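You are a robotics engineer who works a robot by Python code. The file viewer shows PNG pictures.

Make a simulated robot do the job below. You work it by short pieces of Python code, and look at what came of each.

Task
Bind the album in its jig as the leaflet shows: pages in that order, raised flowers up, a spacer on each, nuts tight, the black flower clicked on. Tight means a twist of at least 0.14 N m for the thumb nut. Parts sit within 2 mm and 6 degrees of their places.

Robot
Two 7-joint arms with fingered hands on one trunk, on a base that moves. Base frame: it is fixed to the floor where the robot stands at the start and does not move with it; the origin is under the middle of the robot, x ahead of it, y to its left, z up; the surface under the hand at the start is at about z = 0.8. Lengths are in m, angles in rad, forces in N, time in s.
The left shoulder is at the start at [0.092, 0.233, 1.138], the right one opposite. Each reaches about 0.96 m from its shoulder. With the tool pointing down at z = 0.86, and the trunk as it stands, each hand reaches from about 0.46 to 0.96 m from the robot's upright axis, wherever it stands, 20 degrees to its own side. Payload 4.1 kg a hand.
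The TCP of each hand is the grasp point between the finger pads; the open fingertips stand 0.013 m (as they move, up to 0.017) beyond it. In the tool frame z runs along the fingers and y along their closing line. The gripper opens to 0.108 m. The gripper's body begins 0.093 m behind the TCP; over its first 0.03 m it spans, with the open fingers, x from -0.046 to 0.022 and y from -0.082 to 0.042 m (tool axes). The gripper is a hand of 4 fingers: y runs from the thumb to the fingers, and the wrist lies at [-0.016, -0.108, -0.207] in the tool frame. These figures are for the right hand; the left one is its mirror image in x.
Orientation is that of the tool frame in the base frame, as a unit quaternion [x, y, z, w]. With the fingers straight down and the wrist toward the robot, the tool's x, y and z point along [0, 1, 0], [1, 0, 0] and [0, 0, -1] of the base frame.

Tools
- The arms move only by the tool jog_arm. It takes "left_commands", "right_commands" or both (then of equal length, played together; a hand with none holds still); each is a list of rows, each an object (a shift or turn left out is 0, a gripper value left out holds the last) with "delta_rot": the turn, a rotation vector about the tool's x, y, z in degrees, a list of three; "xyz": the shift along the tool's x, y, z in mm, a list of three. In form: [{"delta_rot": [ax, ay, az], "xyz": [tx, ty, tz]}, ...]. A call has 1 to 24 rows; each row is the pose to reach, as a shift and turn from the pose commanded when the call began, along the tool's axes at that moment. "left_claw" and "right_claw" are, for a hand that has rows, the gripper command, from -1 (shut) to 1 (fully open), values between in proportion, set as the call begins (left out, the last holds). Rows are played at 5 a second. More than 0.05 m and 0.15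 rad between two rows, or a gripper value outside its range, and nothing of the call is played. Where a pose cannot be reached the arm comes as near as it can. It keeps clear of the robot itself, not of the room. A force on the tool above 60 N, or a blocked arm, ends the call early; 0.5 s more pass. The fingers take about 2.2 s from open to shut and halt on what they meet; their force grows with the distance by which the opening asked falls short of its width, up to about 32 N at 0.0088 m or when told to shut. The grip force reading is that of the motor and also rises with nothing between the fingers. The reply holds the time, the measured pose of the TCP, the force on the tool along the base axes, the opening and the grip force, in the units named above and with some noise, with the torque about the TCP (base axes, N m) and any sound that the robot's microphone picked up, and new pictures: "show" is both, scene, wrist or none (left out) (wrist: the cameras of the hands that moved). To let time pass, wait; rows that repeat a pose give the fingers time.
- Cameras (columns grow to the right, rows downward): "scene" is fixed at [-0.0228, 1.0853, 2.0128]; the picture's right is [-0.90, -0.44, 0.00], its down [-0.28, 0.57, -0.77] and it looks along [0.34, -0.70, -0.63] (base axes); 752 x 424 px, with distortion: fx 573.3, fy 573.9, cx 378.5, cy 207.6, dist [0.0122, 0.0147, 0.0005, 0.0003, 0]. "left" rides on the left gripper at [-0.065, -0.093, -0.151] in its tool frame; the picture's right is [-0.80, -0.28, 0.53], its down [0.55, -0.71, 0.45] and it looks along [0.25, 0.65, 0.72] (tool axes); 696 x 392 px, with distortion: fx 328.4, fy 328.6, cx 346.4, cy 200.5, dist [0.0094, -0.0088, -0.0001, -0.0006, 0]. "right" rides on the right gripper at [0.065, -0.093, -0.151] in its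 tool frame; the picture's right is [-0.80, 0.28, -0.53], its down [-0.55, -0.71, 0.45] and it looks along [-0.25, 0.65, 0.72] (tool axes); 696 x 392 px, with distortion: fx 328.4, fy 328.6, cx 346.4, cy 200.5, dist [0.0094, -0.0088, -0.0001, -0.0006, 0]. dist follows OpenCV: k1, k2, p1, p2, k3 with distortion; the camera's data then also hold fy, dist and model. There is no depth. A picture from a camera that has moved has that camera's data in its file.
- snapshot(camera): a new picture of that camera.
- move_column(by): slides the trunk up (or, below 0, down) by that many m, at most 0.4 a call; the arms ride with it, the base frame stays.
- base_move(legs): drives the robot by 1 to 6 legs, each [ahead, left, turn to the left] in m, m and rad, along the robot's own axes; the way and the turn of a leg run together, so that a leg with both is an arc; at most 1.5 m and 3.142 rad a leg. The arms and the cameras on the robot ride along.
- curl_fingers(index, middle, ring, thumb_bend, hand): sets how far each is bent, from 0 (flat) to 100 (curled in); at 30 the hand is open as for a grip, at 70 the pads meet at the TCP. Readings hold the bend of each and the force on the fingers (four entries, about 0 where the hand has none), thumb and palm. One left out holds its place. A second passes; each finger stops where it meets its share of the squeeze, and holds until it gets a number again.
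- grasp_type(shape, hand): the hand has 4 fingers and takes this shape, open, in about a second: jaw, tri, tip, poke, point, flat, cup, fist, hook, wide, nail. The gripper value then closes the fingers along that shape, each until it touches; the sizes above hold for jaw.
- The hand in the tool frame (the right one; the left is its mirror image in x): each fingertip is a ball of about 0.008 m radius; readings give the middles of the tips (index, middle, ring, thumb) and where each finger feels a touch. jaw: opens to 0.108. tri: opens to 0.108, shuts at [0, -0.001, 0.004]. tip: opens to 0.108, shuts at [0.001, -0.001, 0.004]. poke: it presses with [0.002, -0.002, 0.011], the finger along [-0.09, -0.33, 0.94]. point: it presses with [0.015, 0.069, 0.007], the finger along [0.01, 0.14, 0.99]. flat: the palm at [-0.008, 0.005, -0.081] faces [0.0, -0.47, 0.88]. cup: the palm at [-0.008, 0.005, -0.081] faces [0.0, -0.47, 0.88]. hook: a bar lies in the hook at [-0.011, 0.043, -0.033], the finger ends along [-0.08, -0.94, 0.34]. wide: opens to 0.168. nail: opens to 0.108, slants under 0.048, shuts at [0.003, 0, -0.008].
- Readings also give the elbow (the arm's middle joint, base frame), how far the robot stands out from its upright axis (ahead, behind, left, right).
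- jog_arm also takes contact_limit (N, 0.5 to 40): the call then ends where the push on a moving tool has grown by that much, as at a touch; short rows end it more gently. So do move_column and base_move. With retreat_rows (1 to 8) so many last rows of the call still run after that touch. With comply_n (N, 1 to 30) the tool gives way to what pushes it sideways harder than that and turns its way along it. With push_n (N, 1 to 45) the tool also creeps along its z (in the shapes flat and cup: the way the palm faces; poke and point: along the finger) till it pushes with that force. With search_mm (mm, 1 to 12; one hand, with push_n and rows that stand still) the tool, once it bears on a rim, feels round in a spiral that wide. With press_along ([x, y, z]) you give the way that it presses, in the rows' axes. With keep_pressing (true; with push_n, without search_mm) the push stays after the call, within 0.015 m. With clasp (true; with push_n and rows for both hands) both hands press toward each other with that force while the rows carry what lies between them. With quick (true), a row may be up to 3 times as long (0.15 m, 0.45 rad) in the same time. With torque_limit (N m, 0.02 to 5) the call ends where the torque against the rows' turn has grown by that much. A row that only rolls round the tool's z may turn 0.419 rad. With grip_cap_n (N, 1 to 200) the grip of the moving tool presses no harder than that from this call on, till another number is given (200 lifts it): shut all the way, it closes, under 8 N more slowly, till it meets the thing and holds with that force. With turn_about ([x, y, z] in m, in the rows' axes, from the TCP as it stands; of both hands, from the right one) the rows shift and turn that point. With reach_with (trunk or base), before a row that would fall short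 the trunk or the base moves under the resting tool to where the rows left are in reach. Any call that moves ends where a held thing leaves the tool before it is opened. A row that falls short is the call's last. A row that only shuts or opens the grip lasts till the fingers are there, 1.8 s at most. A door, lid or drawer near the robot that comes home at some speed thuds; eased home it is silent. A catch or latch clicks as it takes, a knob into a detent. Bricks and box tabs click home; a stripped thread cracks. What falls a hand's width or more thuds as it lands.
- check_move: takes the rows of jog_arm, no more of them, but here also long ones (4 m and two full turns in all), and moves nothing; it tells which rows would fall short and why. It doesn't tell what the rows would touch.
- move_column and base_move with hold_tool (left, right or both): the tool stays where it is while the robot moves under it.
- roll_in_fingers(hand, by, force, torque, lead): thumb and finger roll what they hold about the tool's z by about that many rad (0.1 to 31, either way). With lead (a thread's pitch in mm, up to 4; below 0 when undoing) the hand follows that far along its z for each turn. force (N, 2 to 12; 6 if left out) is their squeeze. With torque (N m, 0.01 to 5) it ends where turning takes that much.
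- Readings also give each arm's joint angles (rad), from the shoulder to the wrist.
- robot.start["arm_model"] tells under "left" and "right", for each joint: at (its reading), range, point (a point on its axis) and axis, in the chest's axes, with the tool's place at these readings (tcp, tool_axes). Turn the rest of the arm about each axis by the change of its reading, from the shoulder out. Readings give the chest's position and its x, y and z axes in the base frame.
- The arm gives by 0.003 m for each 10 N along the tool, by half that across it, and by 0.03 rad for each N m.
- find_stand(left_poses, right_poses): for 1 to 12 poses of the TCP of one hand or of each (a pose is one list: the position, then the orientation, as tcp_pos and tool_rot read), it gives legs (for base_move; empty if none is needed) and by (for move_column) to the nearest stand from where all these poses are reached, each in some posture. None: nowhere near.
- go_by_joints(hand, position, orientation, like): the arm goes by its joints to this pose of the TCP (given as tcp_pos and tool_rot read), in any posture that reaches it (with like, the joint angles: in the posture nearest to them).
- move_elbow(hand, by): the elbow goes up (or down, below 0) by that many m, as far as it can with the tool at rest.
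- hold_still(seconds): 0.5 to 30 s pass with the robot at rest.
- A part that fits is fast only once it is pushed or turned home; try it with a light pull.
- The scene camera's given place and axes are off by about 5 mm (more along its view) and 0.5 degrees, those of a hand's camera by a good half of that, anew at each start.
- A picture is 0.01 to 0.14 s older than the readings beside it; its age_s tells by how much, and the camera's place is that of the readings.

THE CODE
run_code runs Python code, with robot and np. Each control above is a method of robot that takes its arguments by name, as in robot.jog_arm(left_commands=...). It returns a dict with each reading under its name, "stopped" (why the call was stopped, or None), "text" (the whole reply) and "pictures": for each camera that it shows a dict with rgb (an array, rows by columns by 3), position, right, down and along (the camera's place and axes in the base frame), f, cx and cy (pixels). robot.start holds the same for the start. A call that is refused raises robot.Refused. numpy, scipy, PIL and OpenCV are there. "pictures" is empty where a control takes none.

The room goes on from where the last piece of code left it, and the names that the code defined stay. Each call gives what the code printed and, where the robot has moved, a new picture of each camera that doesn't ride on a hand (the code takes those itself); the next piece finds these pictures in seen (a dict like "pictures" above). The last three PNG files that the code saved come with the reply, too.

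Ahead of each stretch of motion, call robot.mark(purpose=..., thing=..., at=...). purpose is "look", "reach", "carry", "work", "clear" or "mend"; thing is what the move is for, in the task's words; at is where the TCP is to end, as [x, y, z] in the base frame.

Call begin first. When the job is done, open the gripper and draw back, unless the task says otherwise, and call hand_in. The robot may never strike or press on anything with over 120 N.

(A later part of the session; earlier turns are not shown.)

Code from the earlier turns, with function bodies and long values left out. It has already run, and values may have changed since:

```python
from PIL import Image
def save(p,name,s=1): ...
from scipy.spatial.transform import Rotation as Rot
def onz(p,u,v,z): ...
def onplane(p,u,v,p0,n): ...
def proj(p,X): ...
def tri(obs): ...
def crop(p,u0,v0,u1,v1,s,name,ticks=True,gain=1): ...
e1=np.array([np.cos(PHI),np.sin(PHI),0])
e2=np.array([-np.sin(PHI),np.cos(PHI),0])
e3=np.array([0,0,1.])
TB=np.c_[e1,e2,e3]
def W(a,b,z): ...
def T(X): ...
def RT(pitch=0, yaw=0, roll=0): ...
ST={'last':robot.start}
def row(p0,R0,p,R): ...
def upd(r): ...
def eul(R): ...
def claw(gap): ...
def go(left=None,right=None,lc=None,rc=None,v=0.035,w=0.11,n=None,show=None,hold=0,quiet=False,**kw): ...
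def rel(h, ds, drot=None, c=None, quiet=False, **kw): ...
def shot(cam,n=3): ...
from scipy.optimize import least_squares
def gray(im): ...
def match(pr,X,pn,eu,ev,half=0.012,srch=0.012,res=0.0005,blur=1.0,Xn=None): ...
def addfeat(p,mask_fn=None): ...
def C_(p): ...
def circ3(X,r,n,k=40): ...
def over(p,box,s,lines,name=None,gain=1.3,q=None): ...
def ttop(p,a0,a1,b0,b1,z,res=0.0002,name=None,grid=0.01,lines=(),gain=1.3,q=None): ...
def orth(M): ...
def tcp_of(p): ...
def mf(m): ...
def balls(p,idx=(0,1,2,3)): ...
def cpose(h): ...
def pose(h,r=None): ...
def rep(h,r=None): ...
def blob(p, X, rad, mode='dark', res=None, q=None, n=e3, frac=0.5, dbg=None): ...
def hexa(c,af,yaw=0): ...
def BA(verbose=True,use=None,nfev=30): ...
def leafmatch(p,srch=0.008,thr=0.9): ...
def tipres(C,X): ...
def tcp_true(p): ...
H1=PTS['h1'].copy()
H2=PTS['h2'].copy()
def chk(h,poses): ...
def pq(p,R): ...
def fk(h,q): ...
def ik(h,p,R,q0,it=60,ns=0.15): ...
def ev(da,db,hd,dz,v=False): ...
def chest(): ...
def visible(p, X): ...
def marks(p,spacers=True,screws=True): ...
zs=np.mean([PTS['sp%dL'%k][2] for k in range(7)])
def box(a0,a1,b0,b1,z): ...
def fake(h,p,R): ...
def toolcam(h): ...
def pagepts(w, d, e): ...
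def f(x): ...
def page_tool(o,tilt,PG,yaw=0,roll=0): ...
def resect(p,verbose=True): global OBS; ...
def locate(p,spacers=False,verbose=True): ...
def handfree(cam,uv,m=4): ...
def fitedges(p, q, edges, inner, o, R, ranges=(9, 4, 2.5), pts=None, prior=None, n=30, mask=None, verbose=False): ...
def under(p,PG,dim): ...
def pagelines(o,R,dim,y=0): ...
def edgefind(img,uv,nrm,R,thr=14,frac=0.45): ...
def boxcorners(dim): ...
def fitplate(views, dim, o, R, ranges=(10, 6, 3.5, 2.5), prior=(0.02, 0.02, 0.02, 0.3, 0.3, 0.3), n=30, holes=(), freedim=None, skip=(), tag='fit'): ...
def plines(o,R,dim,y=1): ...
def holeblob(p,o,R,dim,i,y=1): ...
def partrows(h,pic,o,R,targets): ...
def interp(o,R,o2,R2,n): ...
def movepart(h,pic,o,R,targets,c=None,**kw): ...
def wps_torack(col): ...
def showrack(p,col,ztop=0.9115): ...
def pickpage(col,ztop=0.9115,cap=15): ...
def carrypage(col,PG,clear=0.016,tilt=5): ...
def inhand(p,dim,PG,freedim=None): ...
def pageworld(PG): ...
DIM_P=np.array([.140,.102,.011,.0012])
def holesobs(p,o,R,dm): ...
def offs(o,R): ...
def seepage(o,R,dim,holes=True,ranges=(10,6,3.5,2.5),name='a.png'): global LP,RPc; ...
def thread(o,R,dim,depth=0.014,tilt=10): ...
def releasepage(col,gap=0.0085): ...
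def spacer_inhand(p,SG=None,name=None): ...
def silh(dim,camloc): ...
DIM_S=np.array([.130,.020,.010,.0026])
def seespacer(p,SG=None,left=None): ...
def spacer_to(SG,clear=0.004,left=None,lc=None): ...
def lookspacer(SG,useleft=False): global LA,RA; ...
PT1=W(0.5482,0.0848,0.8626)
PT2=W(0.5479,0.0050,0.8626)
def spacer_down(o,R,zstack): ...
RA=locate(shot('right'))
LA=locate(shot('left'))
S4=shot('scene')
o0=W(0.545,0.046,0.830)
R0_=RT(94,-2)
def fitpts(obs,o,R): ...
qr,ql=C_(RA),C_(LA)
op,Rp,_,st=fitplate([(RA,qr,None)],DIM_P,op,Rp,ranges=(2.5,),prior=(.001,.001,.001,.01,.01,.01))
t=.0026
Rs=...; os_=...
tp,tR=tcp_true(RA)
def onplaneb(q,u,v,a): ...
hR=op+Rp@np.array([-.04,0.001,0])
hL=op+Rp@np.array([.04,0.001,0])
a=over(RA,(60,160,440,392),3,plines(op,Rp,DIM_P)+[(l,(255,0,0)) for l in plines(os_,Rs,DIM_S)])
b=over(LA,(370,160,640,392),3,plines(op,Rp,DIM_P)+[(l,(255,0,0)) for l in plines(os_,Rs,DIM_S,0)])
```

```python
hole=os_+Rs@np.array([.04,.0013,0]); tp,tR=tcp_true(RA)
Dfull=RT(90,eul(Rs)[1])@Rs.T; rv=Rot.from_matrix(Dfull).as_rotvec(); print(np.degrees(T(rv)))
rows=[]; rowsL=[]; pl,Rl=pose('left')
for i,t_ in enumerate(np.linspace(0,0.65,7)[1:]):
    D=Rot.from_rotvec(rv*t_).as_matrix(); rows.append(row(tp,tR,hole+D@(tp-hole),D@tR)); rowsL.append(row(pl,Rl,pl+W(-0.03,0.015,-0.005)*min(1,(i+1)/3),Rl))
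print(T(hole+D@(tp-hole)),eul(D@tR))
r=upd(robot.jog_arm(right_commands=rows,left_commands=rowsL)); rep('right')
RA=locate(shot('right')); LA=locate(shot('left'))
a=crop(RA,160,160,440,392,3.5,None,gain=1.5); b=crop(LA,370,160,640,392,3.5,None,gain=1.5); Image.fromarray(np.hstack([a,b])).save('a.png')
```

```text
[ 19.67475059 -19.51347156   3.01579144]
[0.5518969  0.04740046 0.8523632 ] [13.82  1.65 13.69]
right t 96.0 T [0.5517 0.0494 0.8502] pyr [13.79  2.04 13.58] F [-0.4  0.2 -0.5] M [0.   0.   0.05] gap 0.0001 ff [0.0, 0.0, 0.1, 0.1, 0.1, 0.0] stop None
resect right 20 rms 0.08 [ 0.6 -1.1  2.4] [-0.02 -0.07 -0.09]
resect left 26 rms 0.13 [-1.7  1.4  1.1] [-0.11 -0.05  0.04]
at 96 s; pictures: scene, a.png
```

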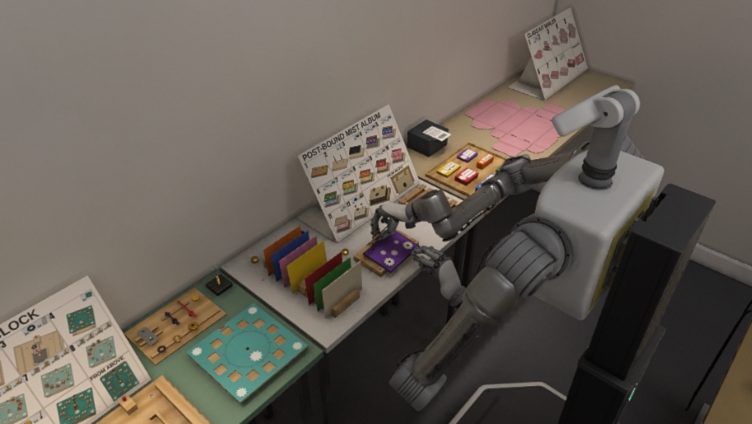

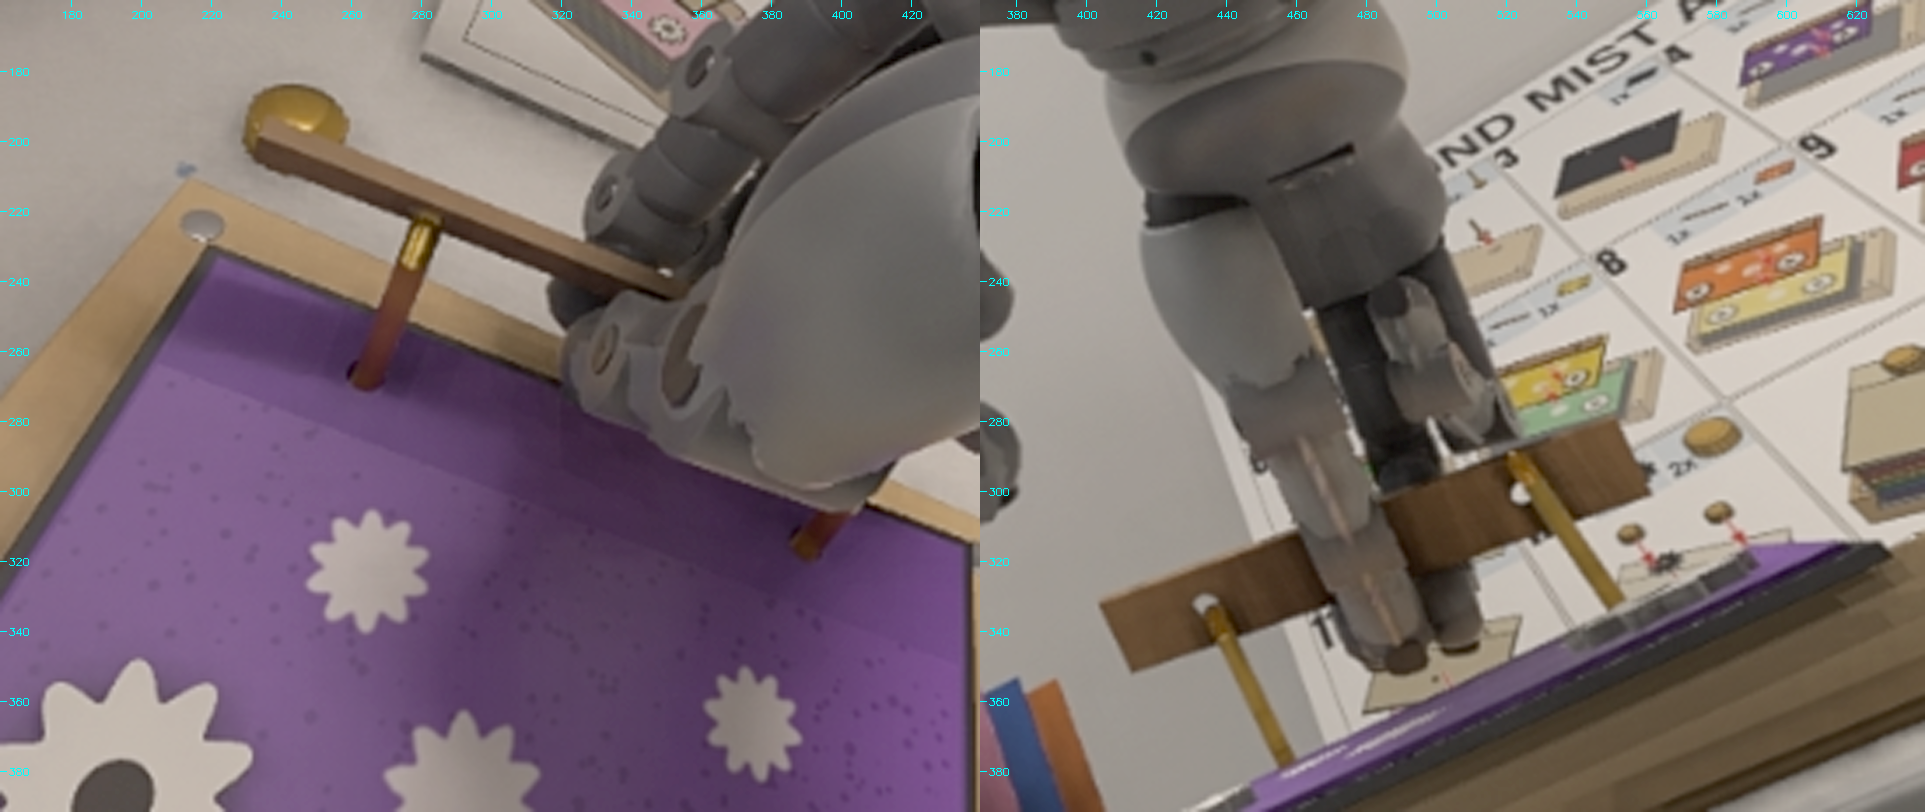

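```python
qr,ql=C_(RA),C_(LA); t=.0026
os_,Rs=fitpts([(qr,(.065,t,-.01),232,199),(qr,(.065,0,-.01),232,206),(ql,(.065,0,-.01),403.7,332),(ql,(.065,0,.01),413,351.5),(ql,(-.065,0,-.01),550.5,279.5),(ql,(-.065,0,.01),561.5,300.5),(ql,(-.04,0,0),524,300.5),(ql,(.04,0,0),434,332.5)],W(.555,.046,.87),RT(40,10,0))
tp,tR=tcp_true(RA); print('spacer',T(os_).round(4),eul(Rs),'in tool',(tR.T@(os_-tp)*1000).round(1))
for x in (-.04,.04): print([T(os_+Rs@np.array([x,0,z])).round(4) for z in(-.01,0,.01)])
print('left top',T(tri([(qr,281.3,222.3),(ql,435,334.5)])[0]).round(4),'left base',T(onz(qr,264.5,267,0.834)).round(4),'right base',T(onz(qr,390,315.5,0.8345)).round(4),'right top',T(onplaneb(ql,522,289.5,0.544)).round(4))
print(ST['last']['right_fingertips'])
a=over(RA,(200,170,400,330),5,[(l,(255,0,0)) for l in plines(os_,Rs,DIM_S)]); b=over(LA,(390,232,590,392),5,[(l,(255,0,0)) for l in plines(os_,Rs,DIM_S,0)]); Image.fromarray(np.hstack([a,b])).save('a.png')
```

```text
res [ 1.4  0.8 -0.6 -0.8 -1.1  0.4 -1.1  0.6  0.7 -0.6 -1.2  0.   1.3  0.
 -0.   0.3]
spacer [0.5482 0.0478 0.8678] [41.14 12.77  5.18] in tool [  3.4  -0.6 -15.3]
[array([0.5507, 0.0069, 0.8717]), array([0.557 , 0.009 , 0.8642]), array([0.5632, 0.0111, 0.8567])]
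[array([0.5331, 0.0846, 0.8789]), array([0.5394, 0.0867, 0.8714]), array([0.5456, 0.0888, 0.8639])]
left top [0.5414 0.0869 0.8703] left base [0.5404 0.0863 0.834 ] right base [0.5429 0.0069 0.8345] right top [0.544  0.0056 0.8701]
[[0.0091, 0.0066, 0.0044], [-0.0104, 0.0038, 0.0023], [-0.0276, -0.0066, -0.0683], [0.002, -0.0027, 0.0022]]
at 96 s; pictures: a.png
```

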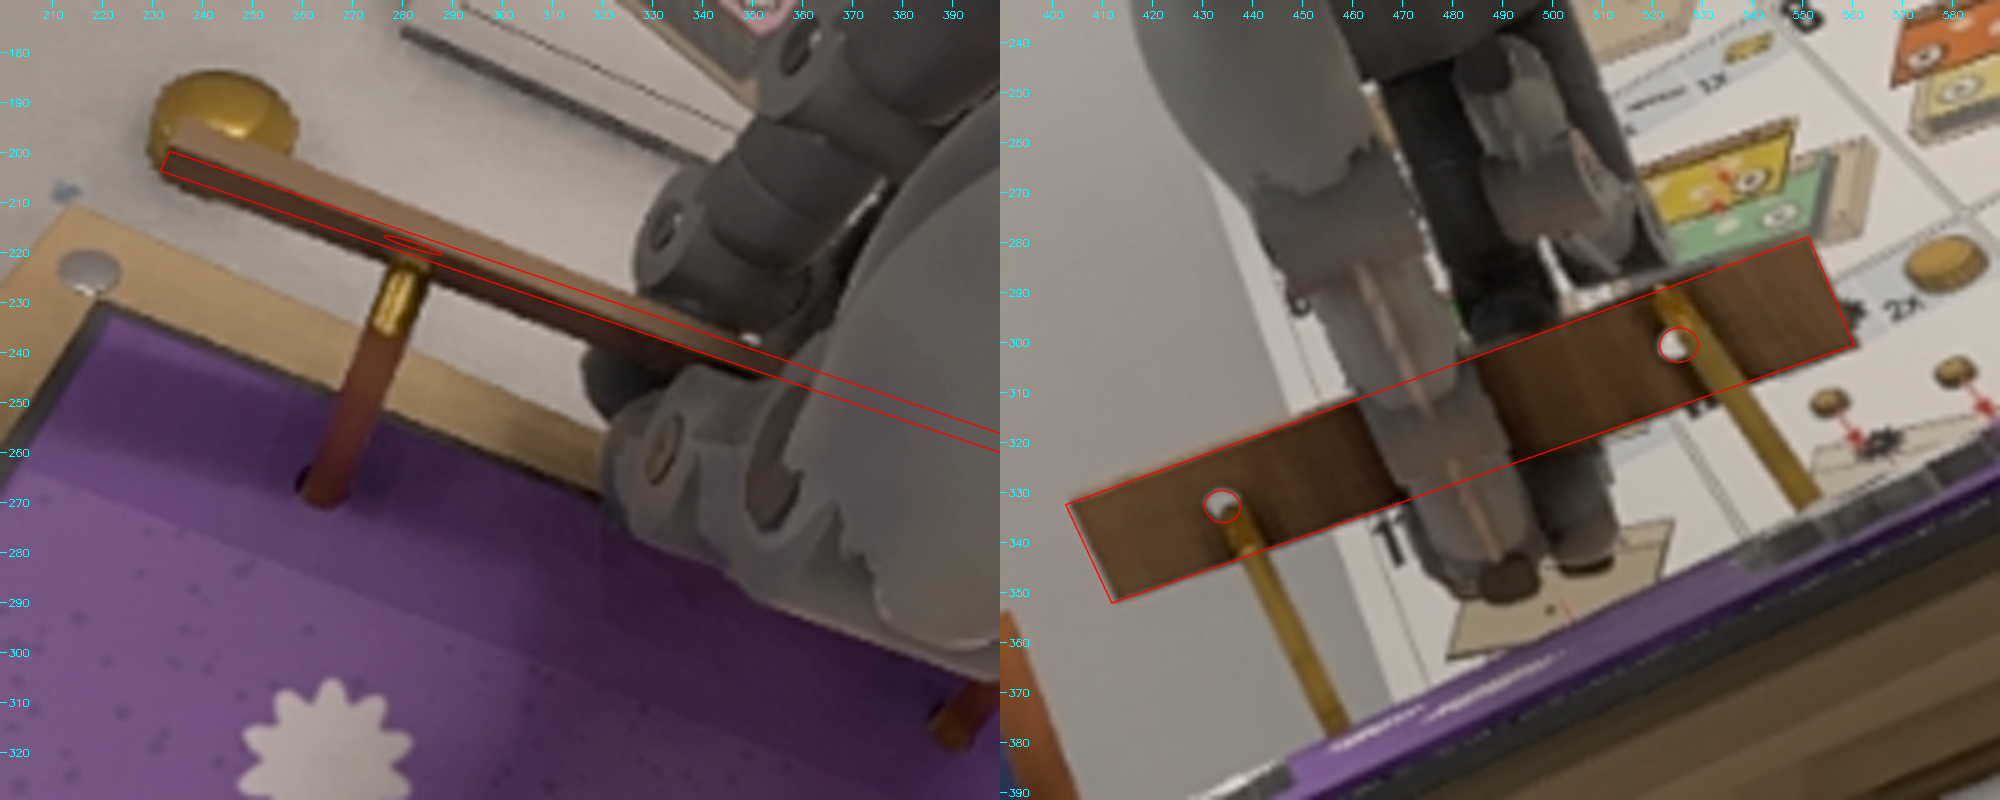

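```python
robot.mark(purpose='mend',thing='spacer',at=list(W(0.44,-0.229,0.828)))
pp,RR=pose('right')
r=go(right=[(pp+W(0.004,0,0.006),RT(14,2,10)),(pp+W(0.008,0,0.018),RT(14,1,5)),(pp+W(0.006,-0.004,0.04),RT(13,0,1))],v=0.006,w=0.04)
RA=locate(shot('right')); LA=locate(shot('left'))
a=crop(RA,160,160,440,392,3.5,None,gain=1.5); b=crop(LA,370,160,640,392,3.5,None,gain=1.5); Image.fromarray(np.hstack([a,b])).save('a.png')
```

```text
right t 98.3 T [0.5568 0.0439 0.8896] pyr [13.   -0.4   0.88] F [ 0.5 -0.7  0.4] M [-0.02 -0.01  0.  ] gap 0.0001 ff [0.1, 0.0, 0.1, 0.1, 0.0, 0.2] stop None
resect right 25 rms 0.14 [ 1.6 -0.7  1.6] [ 0.    0.01 -0.08]
resect left 32 rms 0.11 [-1.8  1.7  1.2] [-0.07 -0.08  0.08]
at 98 s; pictures: scene, a.png
```

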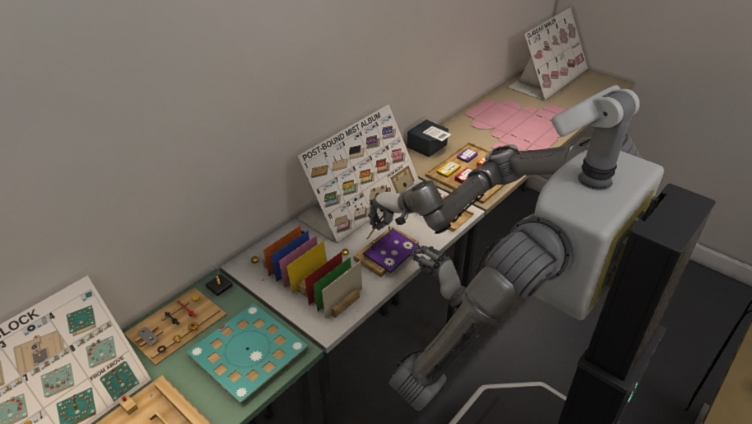

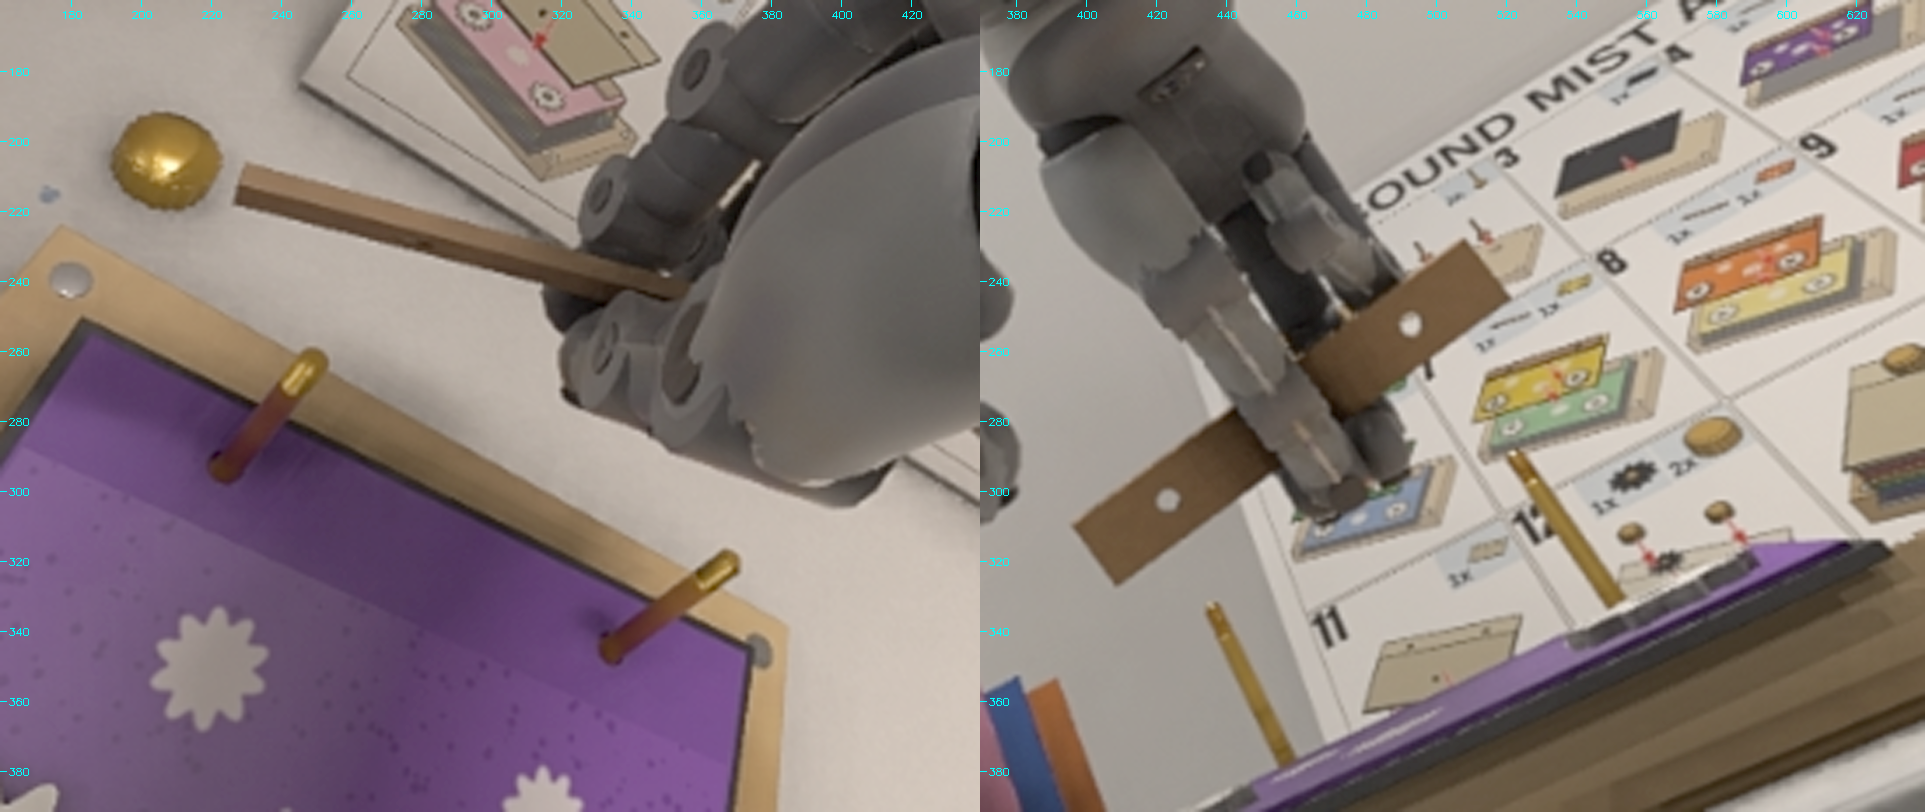

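```python
qr,ql=C_(RA),C_(LA); t=.0026
os_,Rs=fitpts([(qr,(.065,t,-.01),226.8,212.5),(qr,(.065,0,-.01),226.3,217.5),(ql,(.065,0,-.01),396,309.5),(ql,(.065,0,.01),408.5,327),(ql,(-.065,0,-.01),508.5,228),(ql,(-.065,0,.01),521.5,245),(ql,(-.04,0,0),492.3,252),(ql,(.04,0,0),423.2,302.2)],W(.555,.046,.9),RT(40,10,-10))
tp,tR=tcp_true(RA); print('spacer',T(os_).round(4),eul(Rs),'in tool',(tR.T@(os_-tp)*1000).round(1))
TL_=tri([(qr,249.5,262),(ql,436,332)]); TR_=tri([(qr,368,319),(ql,522,289)]); print(T(TL_[0]).round(4),TL_[1],T(TR_[0]).round(4),TR_[1])
print('bases',T(onz(qr,223.5,293,0.834)).round(4),T(onz(qr,334.3,345.3,0.8345)).round(4))
xa=T(Rs[:,0]); print('long axis',xa)
# turn the hand so that the long axis lies along the rails' cross direction
axn=np.cross(Rs[:,0],e2); D=Rot.from_rotvec(axn/np.linalg.norm(axn)*np.arcsin(np.linalg.norm(axn))*0.8).as_matrix()
Rd=D@tR; pd=W(0.441,-0.229,0.8425)+D@(tp-os_); print(T(pd),eul(Rd),eul(D@Rs))
print(chk('right',[(W(0.52,-0.12,0.89),Rd),(pd+e3*0.02,Rd),(pd,Rd)]))
```

```text
res [ 0.8 -0.3 -0.3  0.4 -0.7  0.2 -0.6  0.3 -0.1 -0.4 -0.5  0.1  0.7  0.1
  0.2  0.4]
spacer [0.5532 0.0466 0.9062] [ 36.89  14.25 -10.38] in tool [  3.6  -1.6 -15.7]
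[0.5407 0.086  0.8712] [array([0.9, 0.1]), array([-0.4,  0.4])] [0.5465 0.0063 0.8706] [array([0.7, 0.2]), array([-0.3,  0.5])]
bases [0.5404 0.087  0.834 ] [0.543  0.0071 0.8345]
long axis [-0.24211844  0.95337086 -0.180174  ]
[ 0.4455464  -0.23111404  0.82707235] [ 12.11 -11.82   9.28] [38.14  2.82 -2.1 ]
every row is in reach
right fingertips at the last pose, as now bent (base frame): [[0.383, -0.333, 0.827], [0.372, -0.35, 0.825], [0.339, -0.365, 0.891], [0.371, -0.336, 0.826]]
at 98 s; pictures: scene
```

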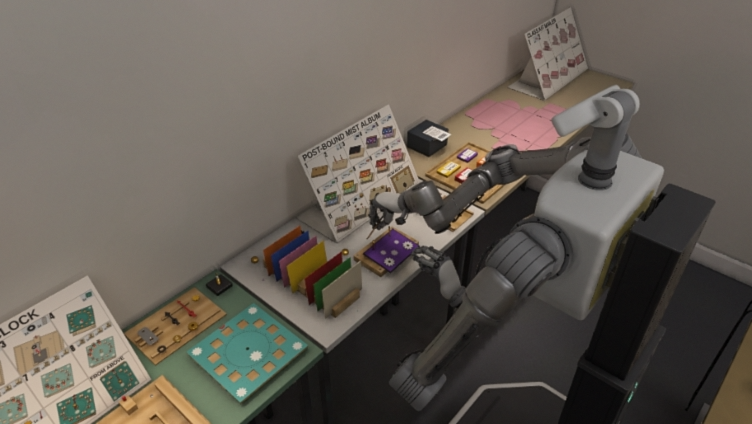

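```python
pd=W(0.4485,-0.231,0.8258)
pp,RR=pose('right')
r=go(right=[(pp+W(0,-0.02,0.012),RT(13,-3,3)),(W(0.52,-0.13,0.895),Rd),(pd+W(0.004,0.004,0.025),Rd),(pd,Rd)],v=0.02,w=0.05)
RA=shot('right'); a=crop(RA,160,130,440,362,3.5,None,gain=1.5)
Image.fromarray(a).save('a.png')
```

```text
right t 103.2 T [ 0.4506 -0.2302  0.827 ] pyr [ 12.15 -11.32   9.25] F [-0.4 -0.1 -0.6] M [-0.01 -0.    0.01] gap 0.0001 ff [0.0, 0.0, 0.1, 0.0, 0.0, 0.1] stop None
at 103 s; pictures: scene, a.png
```

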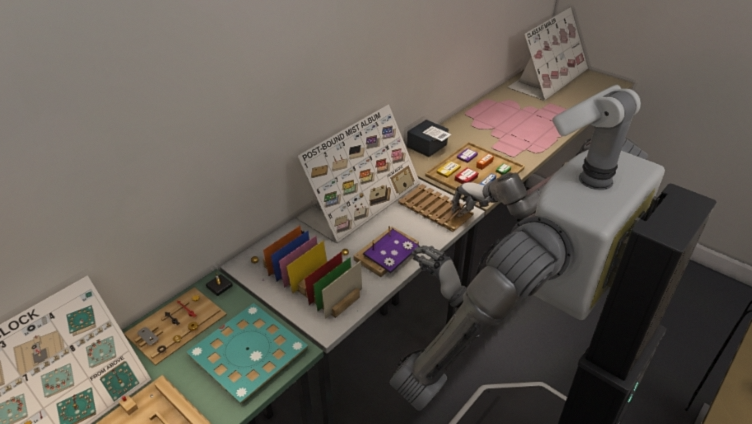

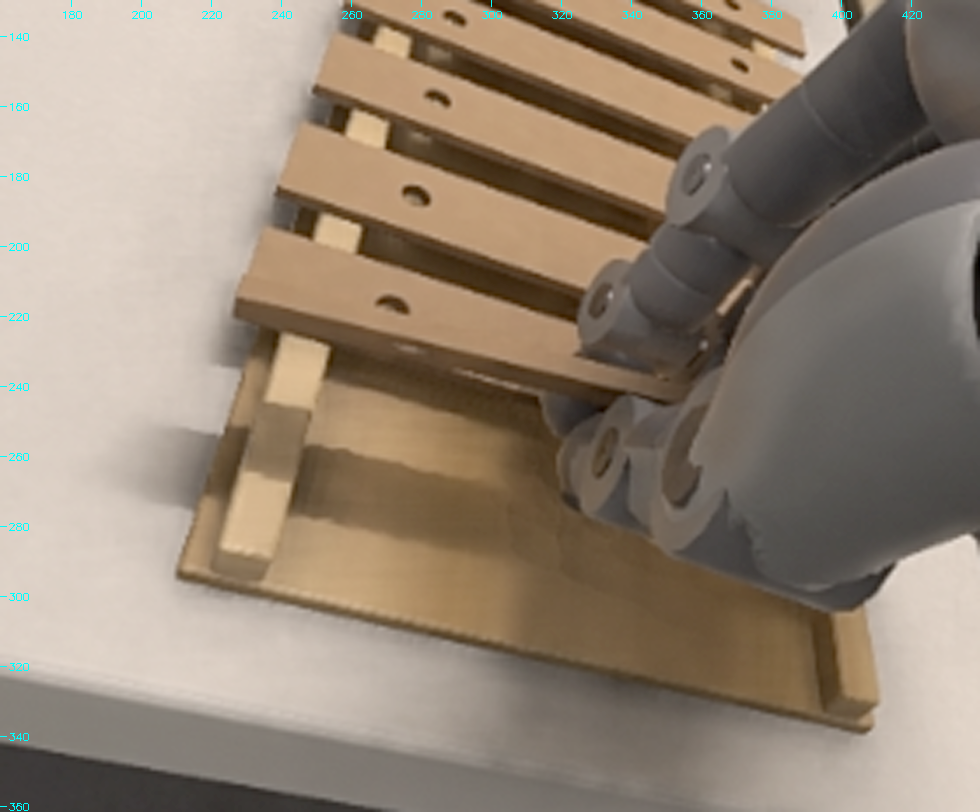

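```python
r=rel('right',[(-0.001,0,0)]*4,c=claw(0.028))
RA=shot('right'); a=crop(RA,160,130,440,362,3.5,None,gain=1.5)
Image.fromarray(a).save('a.png')
```

```text
right t 104.2 T [ 0.4506 -0.2301  0.827 ] pyr [ 12.15 -11.33   9.25] F [ 0.2  0.3 -0.3] M [-0.02  0.03  0.  ] gap 0.0261 ff [0.0, 0.0, 0.0, 0.0, 0.0, 0.1] stop None
at 104 s; pictures: scene, a.png
```

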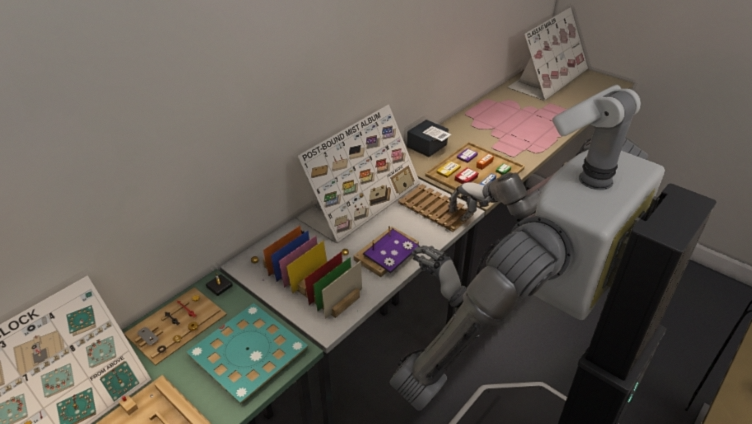

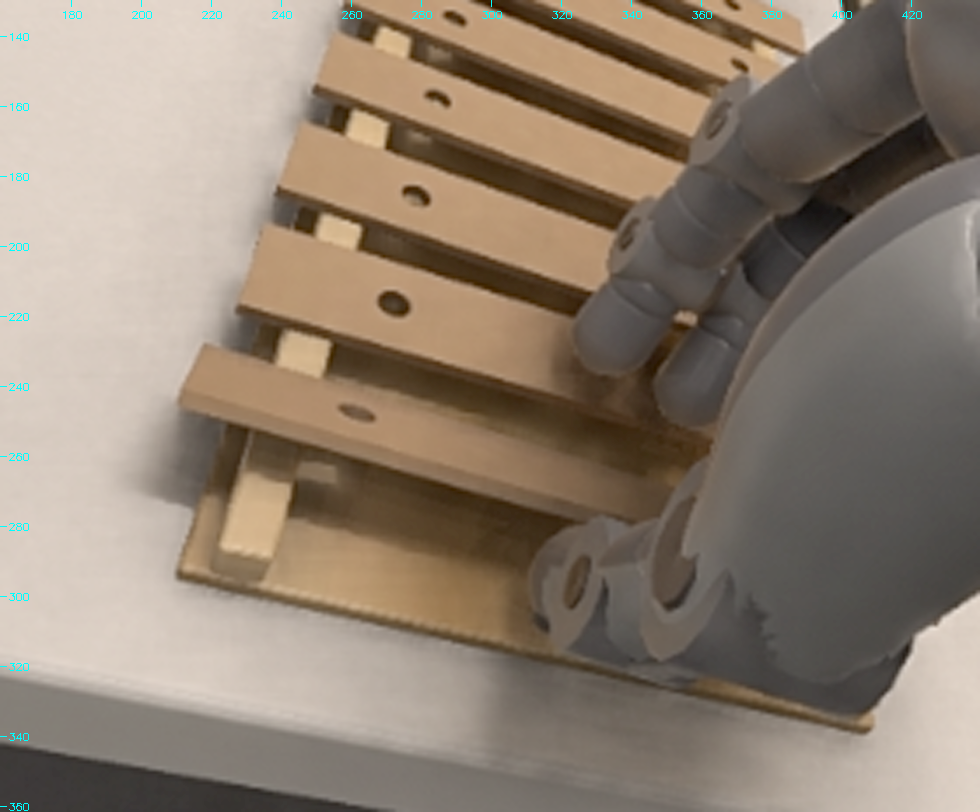

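```python
pp,RR=pose('right')
r=go(right=[(pp+W(-0.006,0,0),RR),(pp+W(-0.012,0,0.001),RR),(W(0.437,-0.227,0.838),RT(0.5))],v=0.006,w=0.07)
SPLEFT={2,3,4,5,6}
RA=locate(shot('right'),True)
def seerail(p,a0,b0=-0.2293,yaw=0,ranges=(12,8,4,2.5)):
    o,R,dm,st=fitplate([(p,C_(p),None)],DIM_S,W(a0,b0,zs-DIM_S[3]),RT(90,yaw),ranges=ranges,prior=(.01,.0002,.01,.002,.1,.002),n=60); return o,R,st
b=blob(RA,W(0.444,-0.185,zs),0.009); print(T(b[1]),b[2])
o,R_,st=seerail(RA,T(b[1])[0],T(b[1])[1]-0.04); print(T(o).round(4),eul(R_),st)
over(RA,(180,150,400,330),5,plines(o,R_,DIM_S),'a.png')
```

```text
right t 106.2 T [ 0.4363 -0.2278  0.8377] pyr [ 0.68 -0.35  0.25] F [-0.3 -0.7  0.9] M [0.03 0.03 0.01] gap 0.0262 ff [0.0, 0.1, 0.1, 0.0, 0.1, 0.0] stop None
resect right 12 rms 0.11 [1.1 0.  0.8] [ 0.01  0.02 -0.01]
[ 0.44537193 -0.18676314  0.8158195 ] 0.005986527381164558
[ 0.4443 -0.2267  0.8132] [ 9.001e+01 -1.580e+00 -5.000e-02] [(115, 115, 0.08)]
at 106 s; pictures: scene, a.png
```

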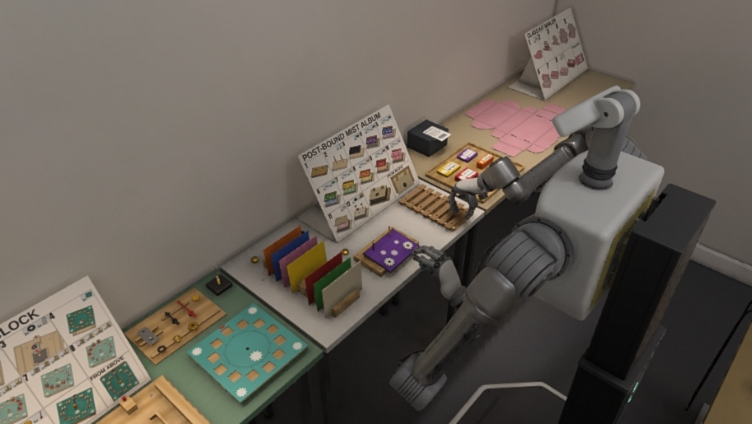

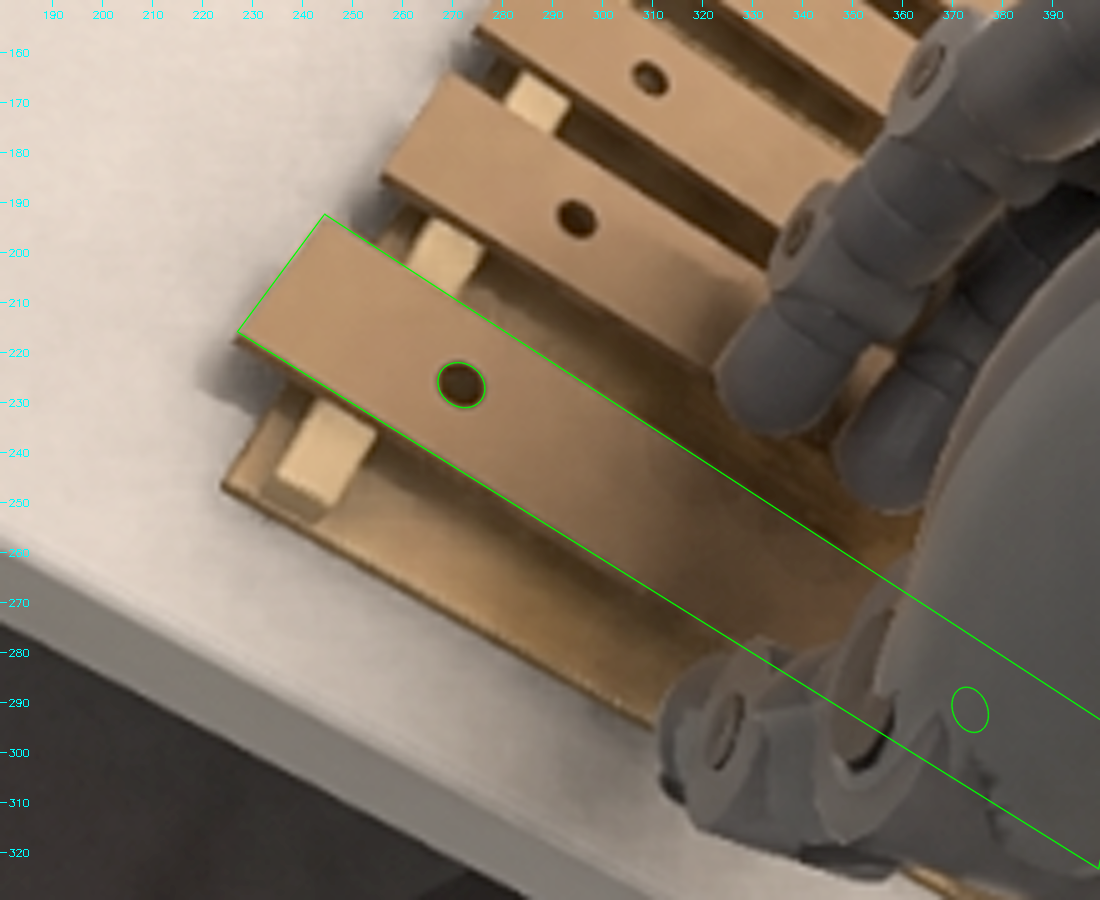

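```python
def pickspacer(p,o,cap=5,push=0.008):
    tp=T(tcp_true(p)[0]); c=T(o); fy=0.5*ST['last']['right_finger_gap']+0.0075
    d1=np.array([c[0]+0.0153-fy,c[1],0.8240])-tp
    rows=[d1*[1,1,0.55],d1,d1+[-0.5*push,0,-0.001],d1+[-push,0,-0.002],d1+[-push,0,-0.0053]]
    r=rel('right',rows)
    r=rel('right',[(0,0,0)]*4,c=-1,grip_cap_n=cap); print(r['right_fingertips'])
    f=r['right_finger forces']; return f[4]>2 and f[0]>0.8 and f[1]>0.8
ok=pickspacer(RA,o)
RA=locate(shot('right'),True); o,R_,SG=seespacer(RA); over(RA,(200,160,400,320),5,plines(o,R_,DIM_S),'a.png'); print(T(tcp_true(RA)[0]))
```

```text
right t 107.6 T [ 0.4285 -0.2269  0.8202] pyr [ 0.66 -0.46  0.19] F [-0.1 -0.4 -0.8] M [ 0.02 -0.    0.01] gap 0.0262 ff [0.1, 0.0, 0.0, 0.0, 0.1, 0.0] stop None
right t 109.1 T [ 0.4284 -0.2269  0.8203] pyr [ 0.66 -0.46  0.2 ] F [-0.  -0.1 -0. ] M [ 0.04 -0.03  0.01] gap 0.0155 ff [2.9, 2.7, 0.0, 0.0, 5.6, 0.0] stop None
  extra {'right_touch': [[0.0099, 0.0092, 0.0051], [-0.0096, 0.0102, 0.0041], None, [-0.0001, -0.0099, 0.0031]]}
[[0.009, 0.0154, 0.0054], [-0.0098, 0.0153, 0.0047], [-0.0276, -0.0076, -0.0669], [-0.0002, -0.0175, 0.0032]]
resect right 8 rms 0.13 [ 2.4  0.3 -0.8] [0.01 0.03 0.01]
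spacer in hand [-0.9 -1.4  5.9] [ 0.86 -0.51 -1.5 ] [(99, 97, 0.1)] 1 | world [89.78 -0.97 -1.29] R [-119.2 -272.3  -48.1] L [-118.2 -272.2  -49.9]
[ 0.43068943 -0.22648698  0.81944656]
at 109 s; pictures: scene, a.png
```

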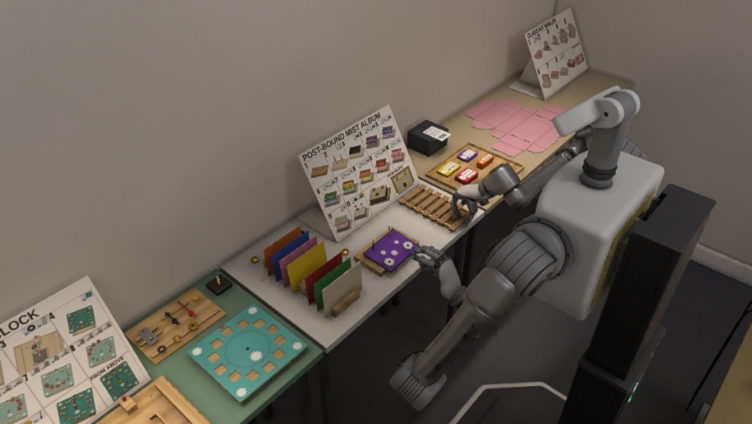

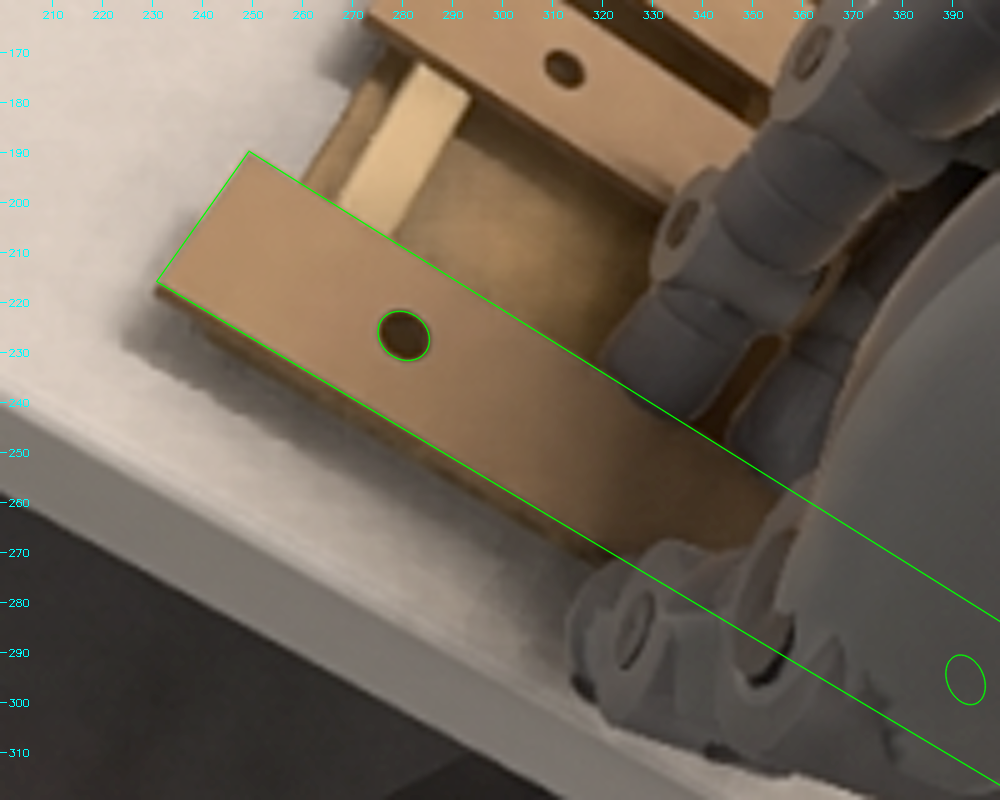

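```python
WATCH2=(W(0.53,-0.185,0.87),RT(0,28))
q=fake('right',*WATCH2); print(T(q['position']),proj(q,[PT1,PT2,H1,H2]).round(0))
robot.mark(purpose='mend',thing='post',at=list(W(0.548,0.007,0.86)))
wl=[(W(0.43,0.06,0.93),RT(72)),(W(0.515,0.035,0.955),RT(35)),(W(0.546,0.012,0.925),RT(0))]
print(chk('left',wl)[:80],chk('right',[WATCH2])[:80])
r=go(left=wl,right=[(W(0.431,-0.2265,0.845),RT(0.5)),(W(0.47,-0.21,0.865),RT(0,10)),WATCH2],v=0.04,w=0.125)
r=upd(robot.grasp_type(shape='tip',hand='left'))
r=go(left=[(W(0.5475,0.008,0.892),RT(0))],lc=claw(0.03),hold=4)
RA=locate(shot('right')); LA=locate(shot('left'))
save(RA,'a.png',2); save(LA,'b.png',2)
```

```text
[ 0.41315706 -0.17568834  1.02263318] [[132. -70.]
 [192.  16.]
 [128. -16.]
 [181.  63.]]
every row is in reach
left fingertips at the last pose, as now bent (base frame) every row is in reach
right fingertips at the last pose, as now bent (base frame
left t 112.5 T [0.5462 0.0109 0.9258] pyr [-0.13 -0.15  0.13] F [-0.2 -1.1  0.6] M [ 0.02 -0.03 -0.01] gap 0.0076 ff [0.0, 0.0, 0.0, 0.0, 0.0, 0.0] stop None
  extra {'right_touch': [[0.0092, 0.0084, 0.0048], [-0.0097, 0.0086, 0.0043], None, [-0.0009, -0.0108, 0.0031]]}
right t 112.5 T [ 0.5305 -0.185   0.8671] pyr [-0.13 28.27 -0.07] F [-0.8 -0.5 -0.5] M [-0.02 -0.05 -0.01] gap 0.015 ff [2.7, 2.4, 0.1, 0.0, 5.2, 0.0] stop None
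  extra {'right_touch': [[0.0092, 0.0084, 0.0048], [-0.0097, 0.0086, 0.0043], None, [-0.0009, -0.0108, 0.0031]]}
left t 114.9 T [0.5478 0.0074 0.8925] pyr [-0.09  0.01  0.05] F [0.2 0.  0. ] M [-0.01  0.02  0.01] gap 0.0348 ff [0.0, 0.0, 0.1, 0.0, 0.0, 0.0] stop None
  extra {'right_touch': [[0.0096, 0.0086, 0.0062], [-0.0108, 0.009, 0.0045], None, [0.0004, -0.0112, 0.0029]]}
resect right 21 rms 0.15 [ 2.  -0.7  1.1] [-0.09 -0.02 -0.  ]
resect left 26 rms 0.15 [-0.5 -0.4  0.2] [0.   0.03 0.02]
at 115 s; pictures: scene, a.png, b.png
```

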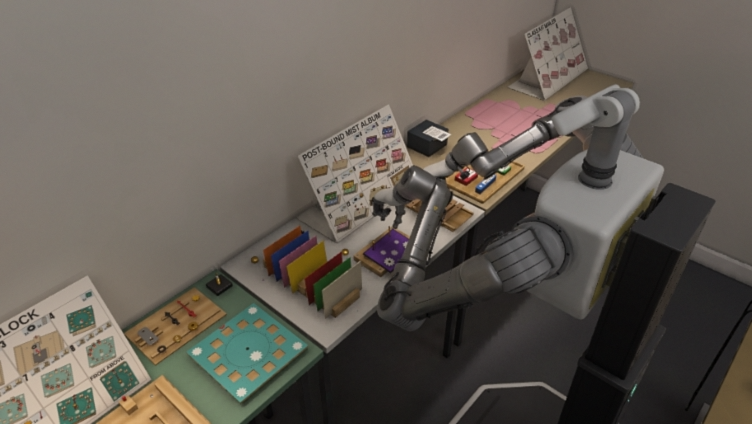

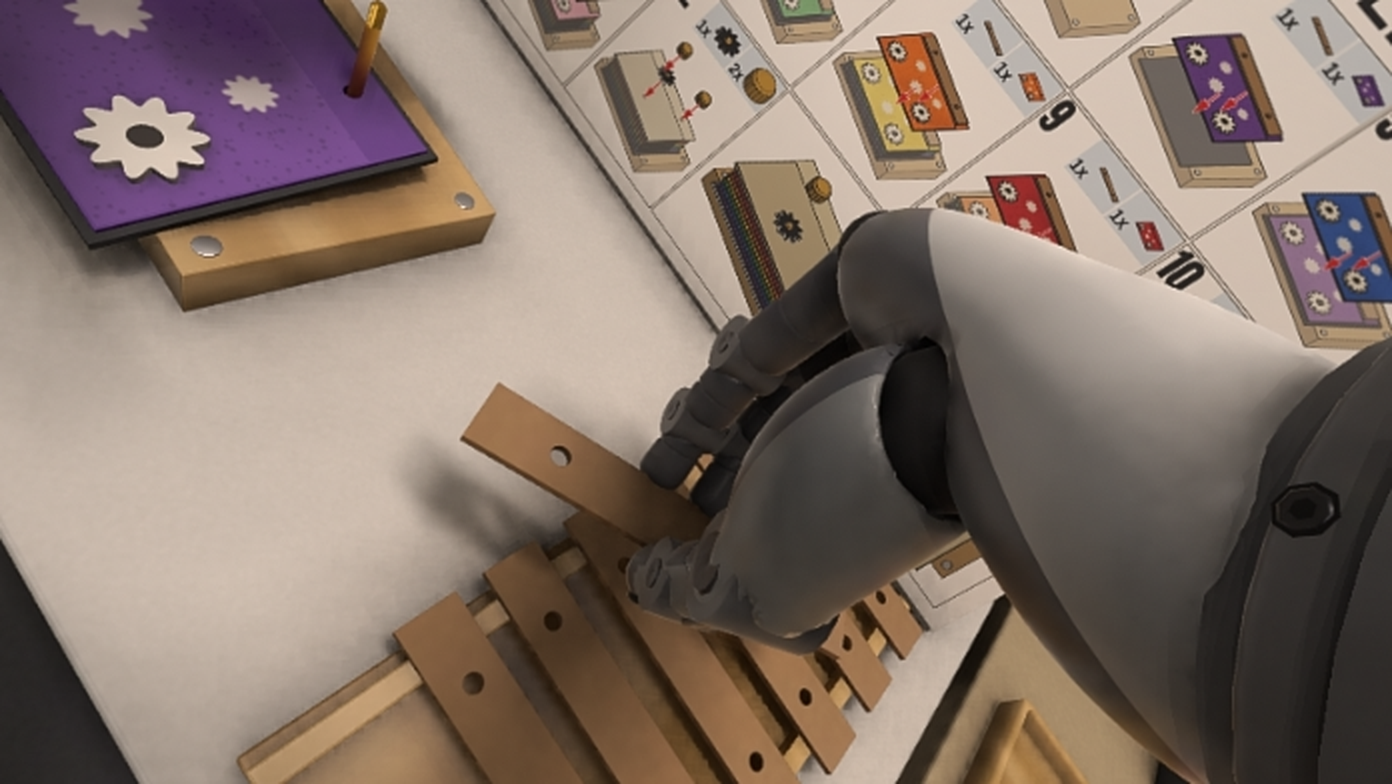

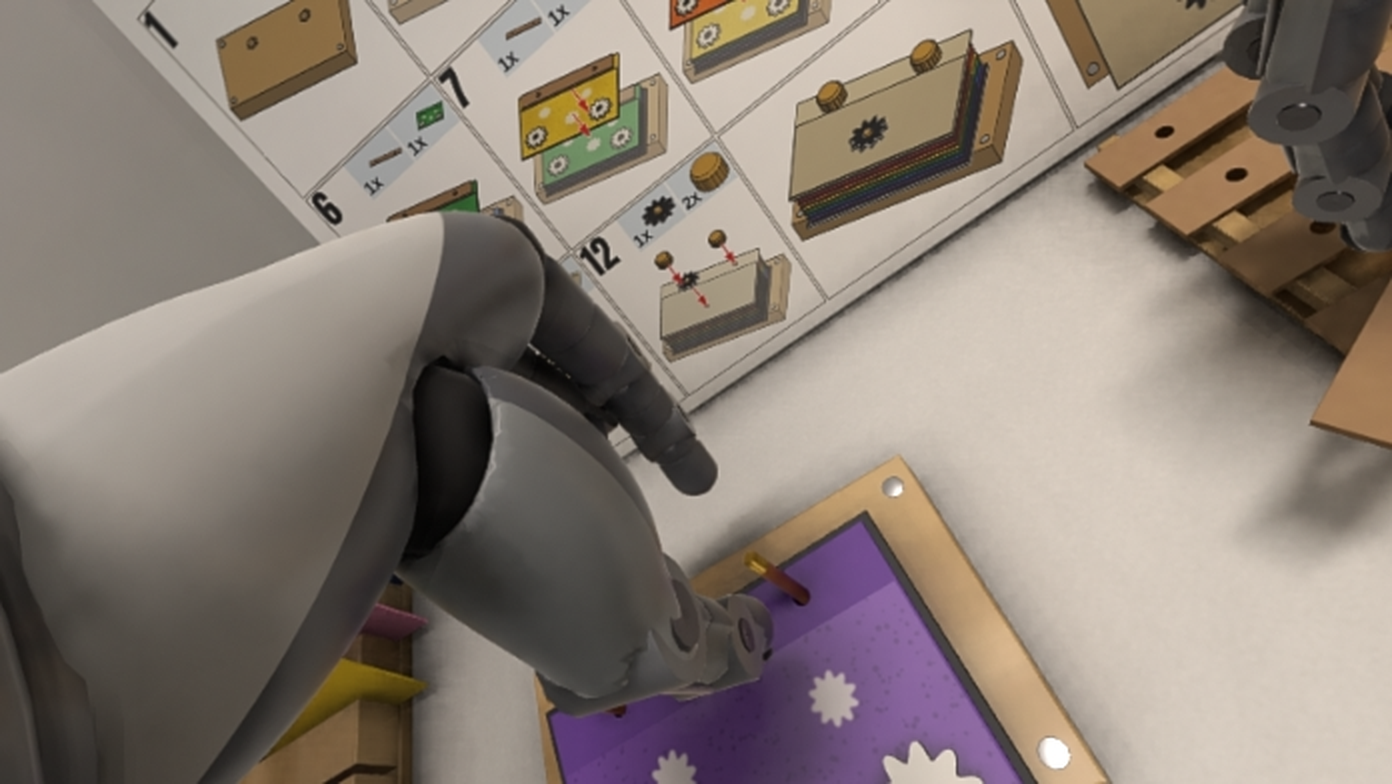

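```python
a=crop(LA,360,265,420,315,14,None,gain=1.5); b=crop(RA,155,0,215,50,14,None,gain=1.5); b=np.vstack([b,np.zeros((a.shape[0]-b.shape[0],b.shape[1],3),np.uint8)]) if b.shape[0]<a.shape[0] else b
b2=crop(RA,155,10,215,60,14,None,gain=1.5)
Image.fromarray(np.hstack([a,b2])).save('a.png')
print(tri([(C_(LA),375.5,279.5),(C_(RA),189,2)])[0]@TB, tri([(C_(LA),401,298),(C_(RA),176.5,45.5)])[0]@TB)
op,Rp,_,st=fitplate([(LA,C_(LA),None),(RA,C_(RA),None)],DIM_P,op,Rp,ranges=(4,2.5),prior=(.002,.002,.002,.02,.02,.02)); print('page',T(op).round(4),eul(Rp),st,offs(op,Rp))
```

```text
[0.54545439 0.00531843 0.87088469] [0.5435446  0.00619992 0.8343446 ]
page [0.5424 0.0473 0.8324] [96.3   2.54 -0.12] [(38, 29, 0.25), (51, 50, 0.19)] R [ -3.7   2.3 -30.1] L [ -7.6   2.5 -30.3]
at 115 s; pictures: a.png
```

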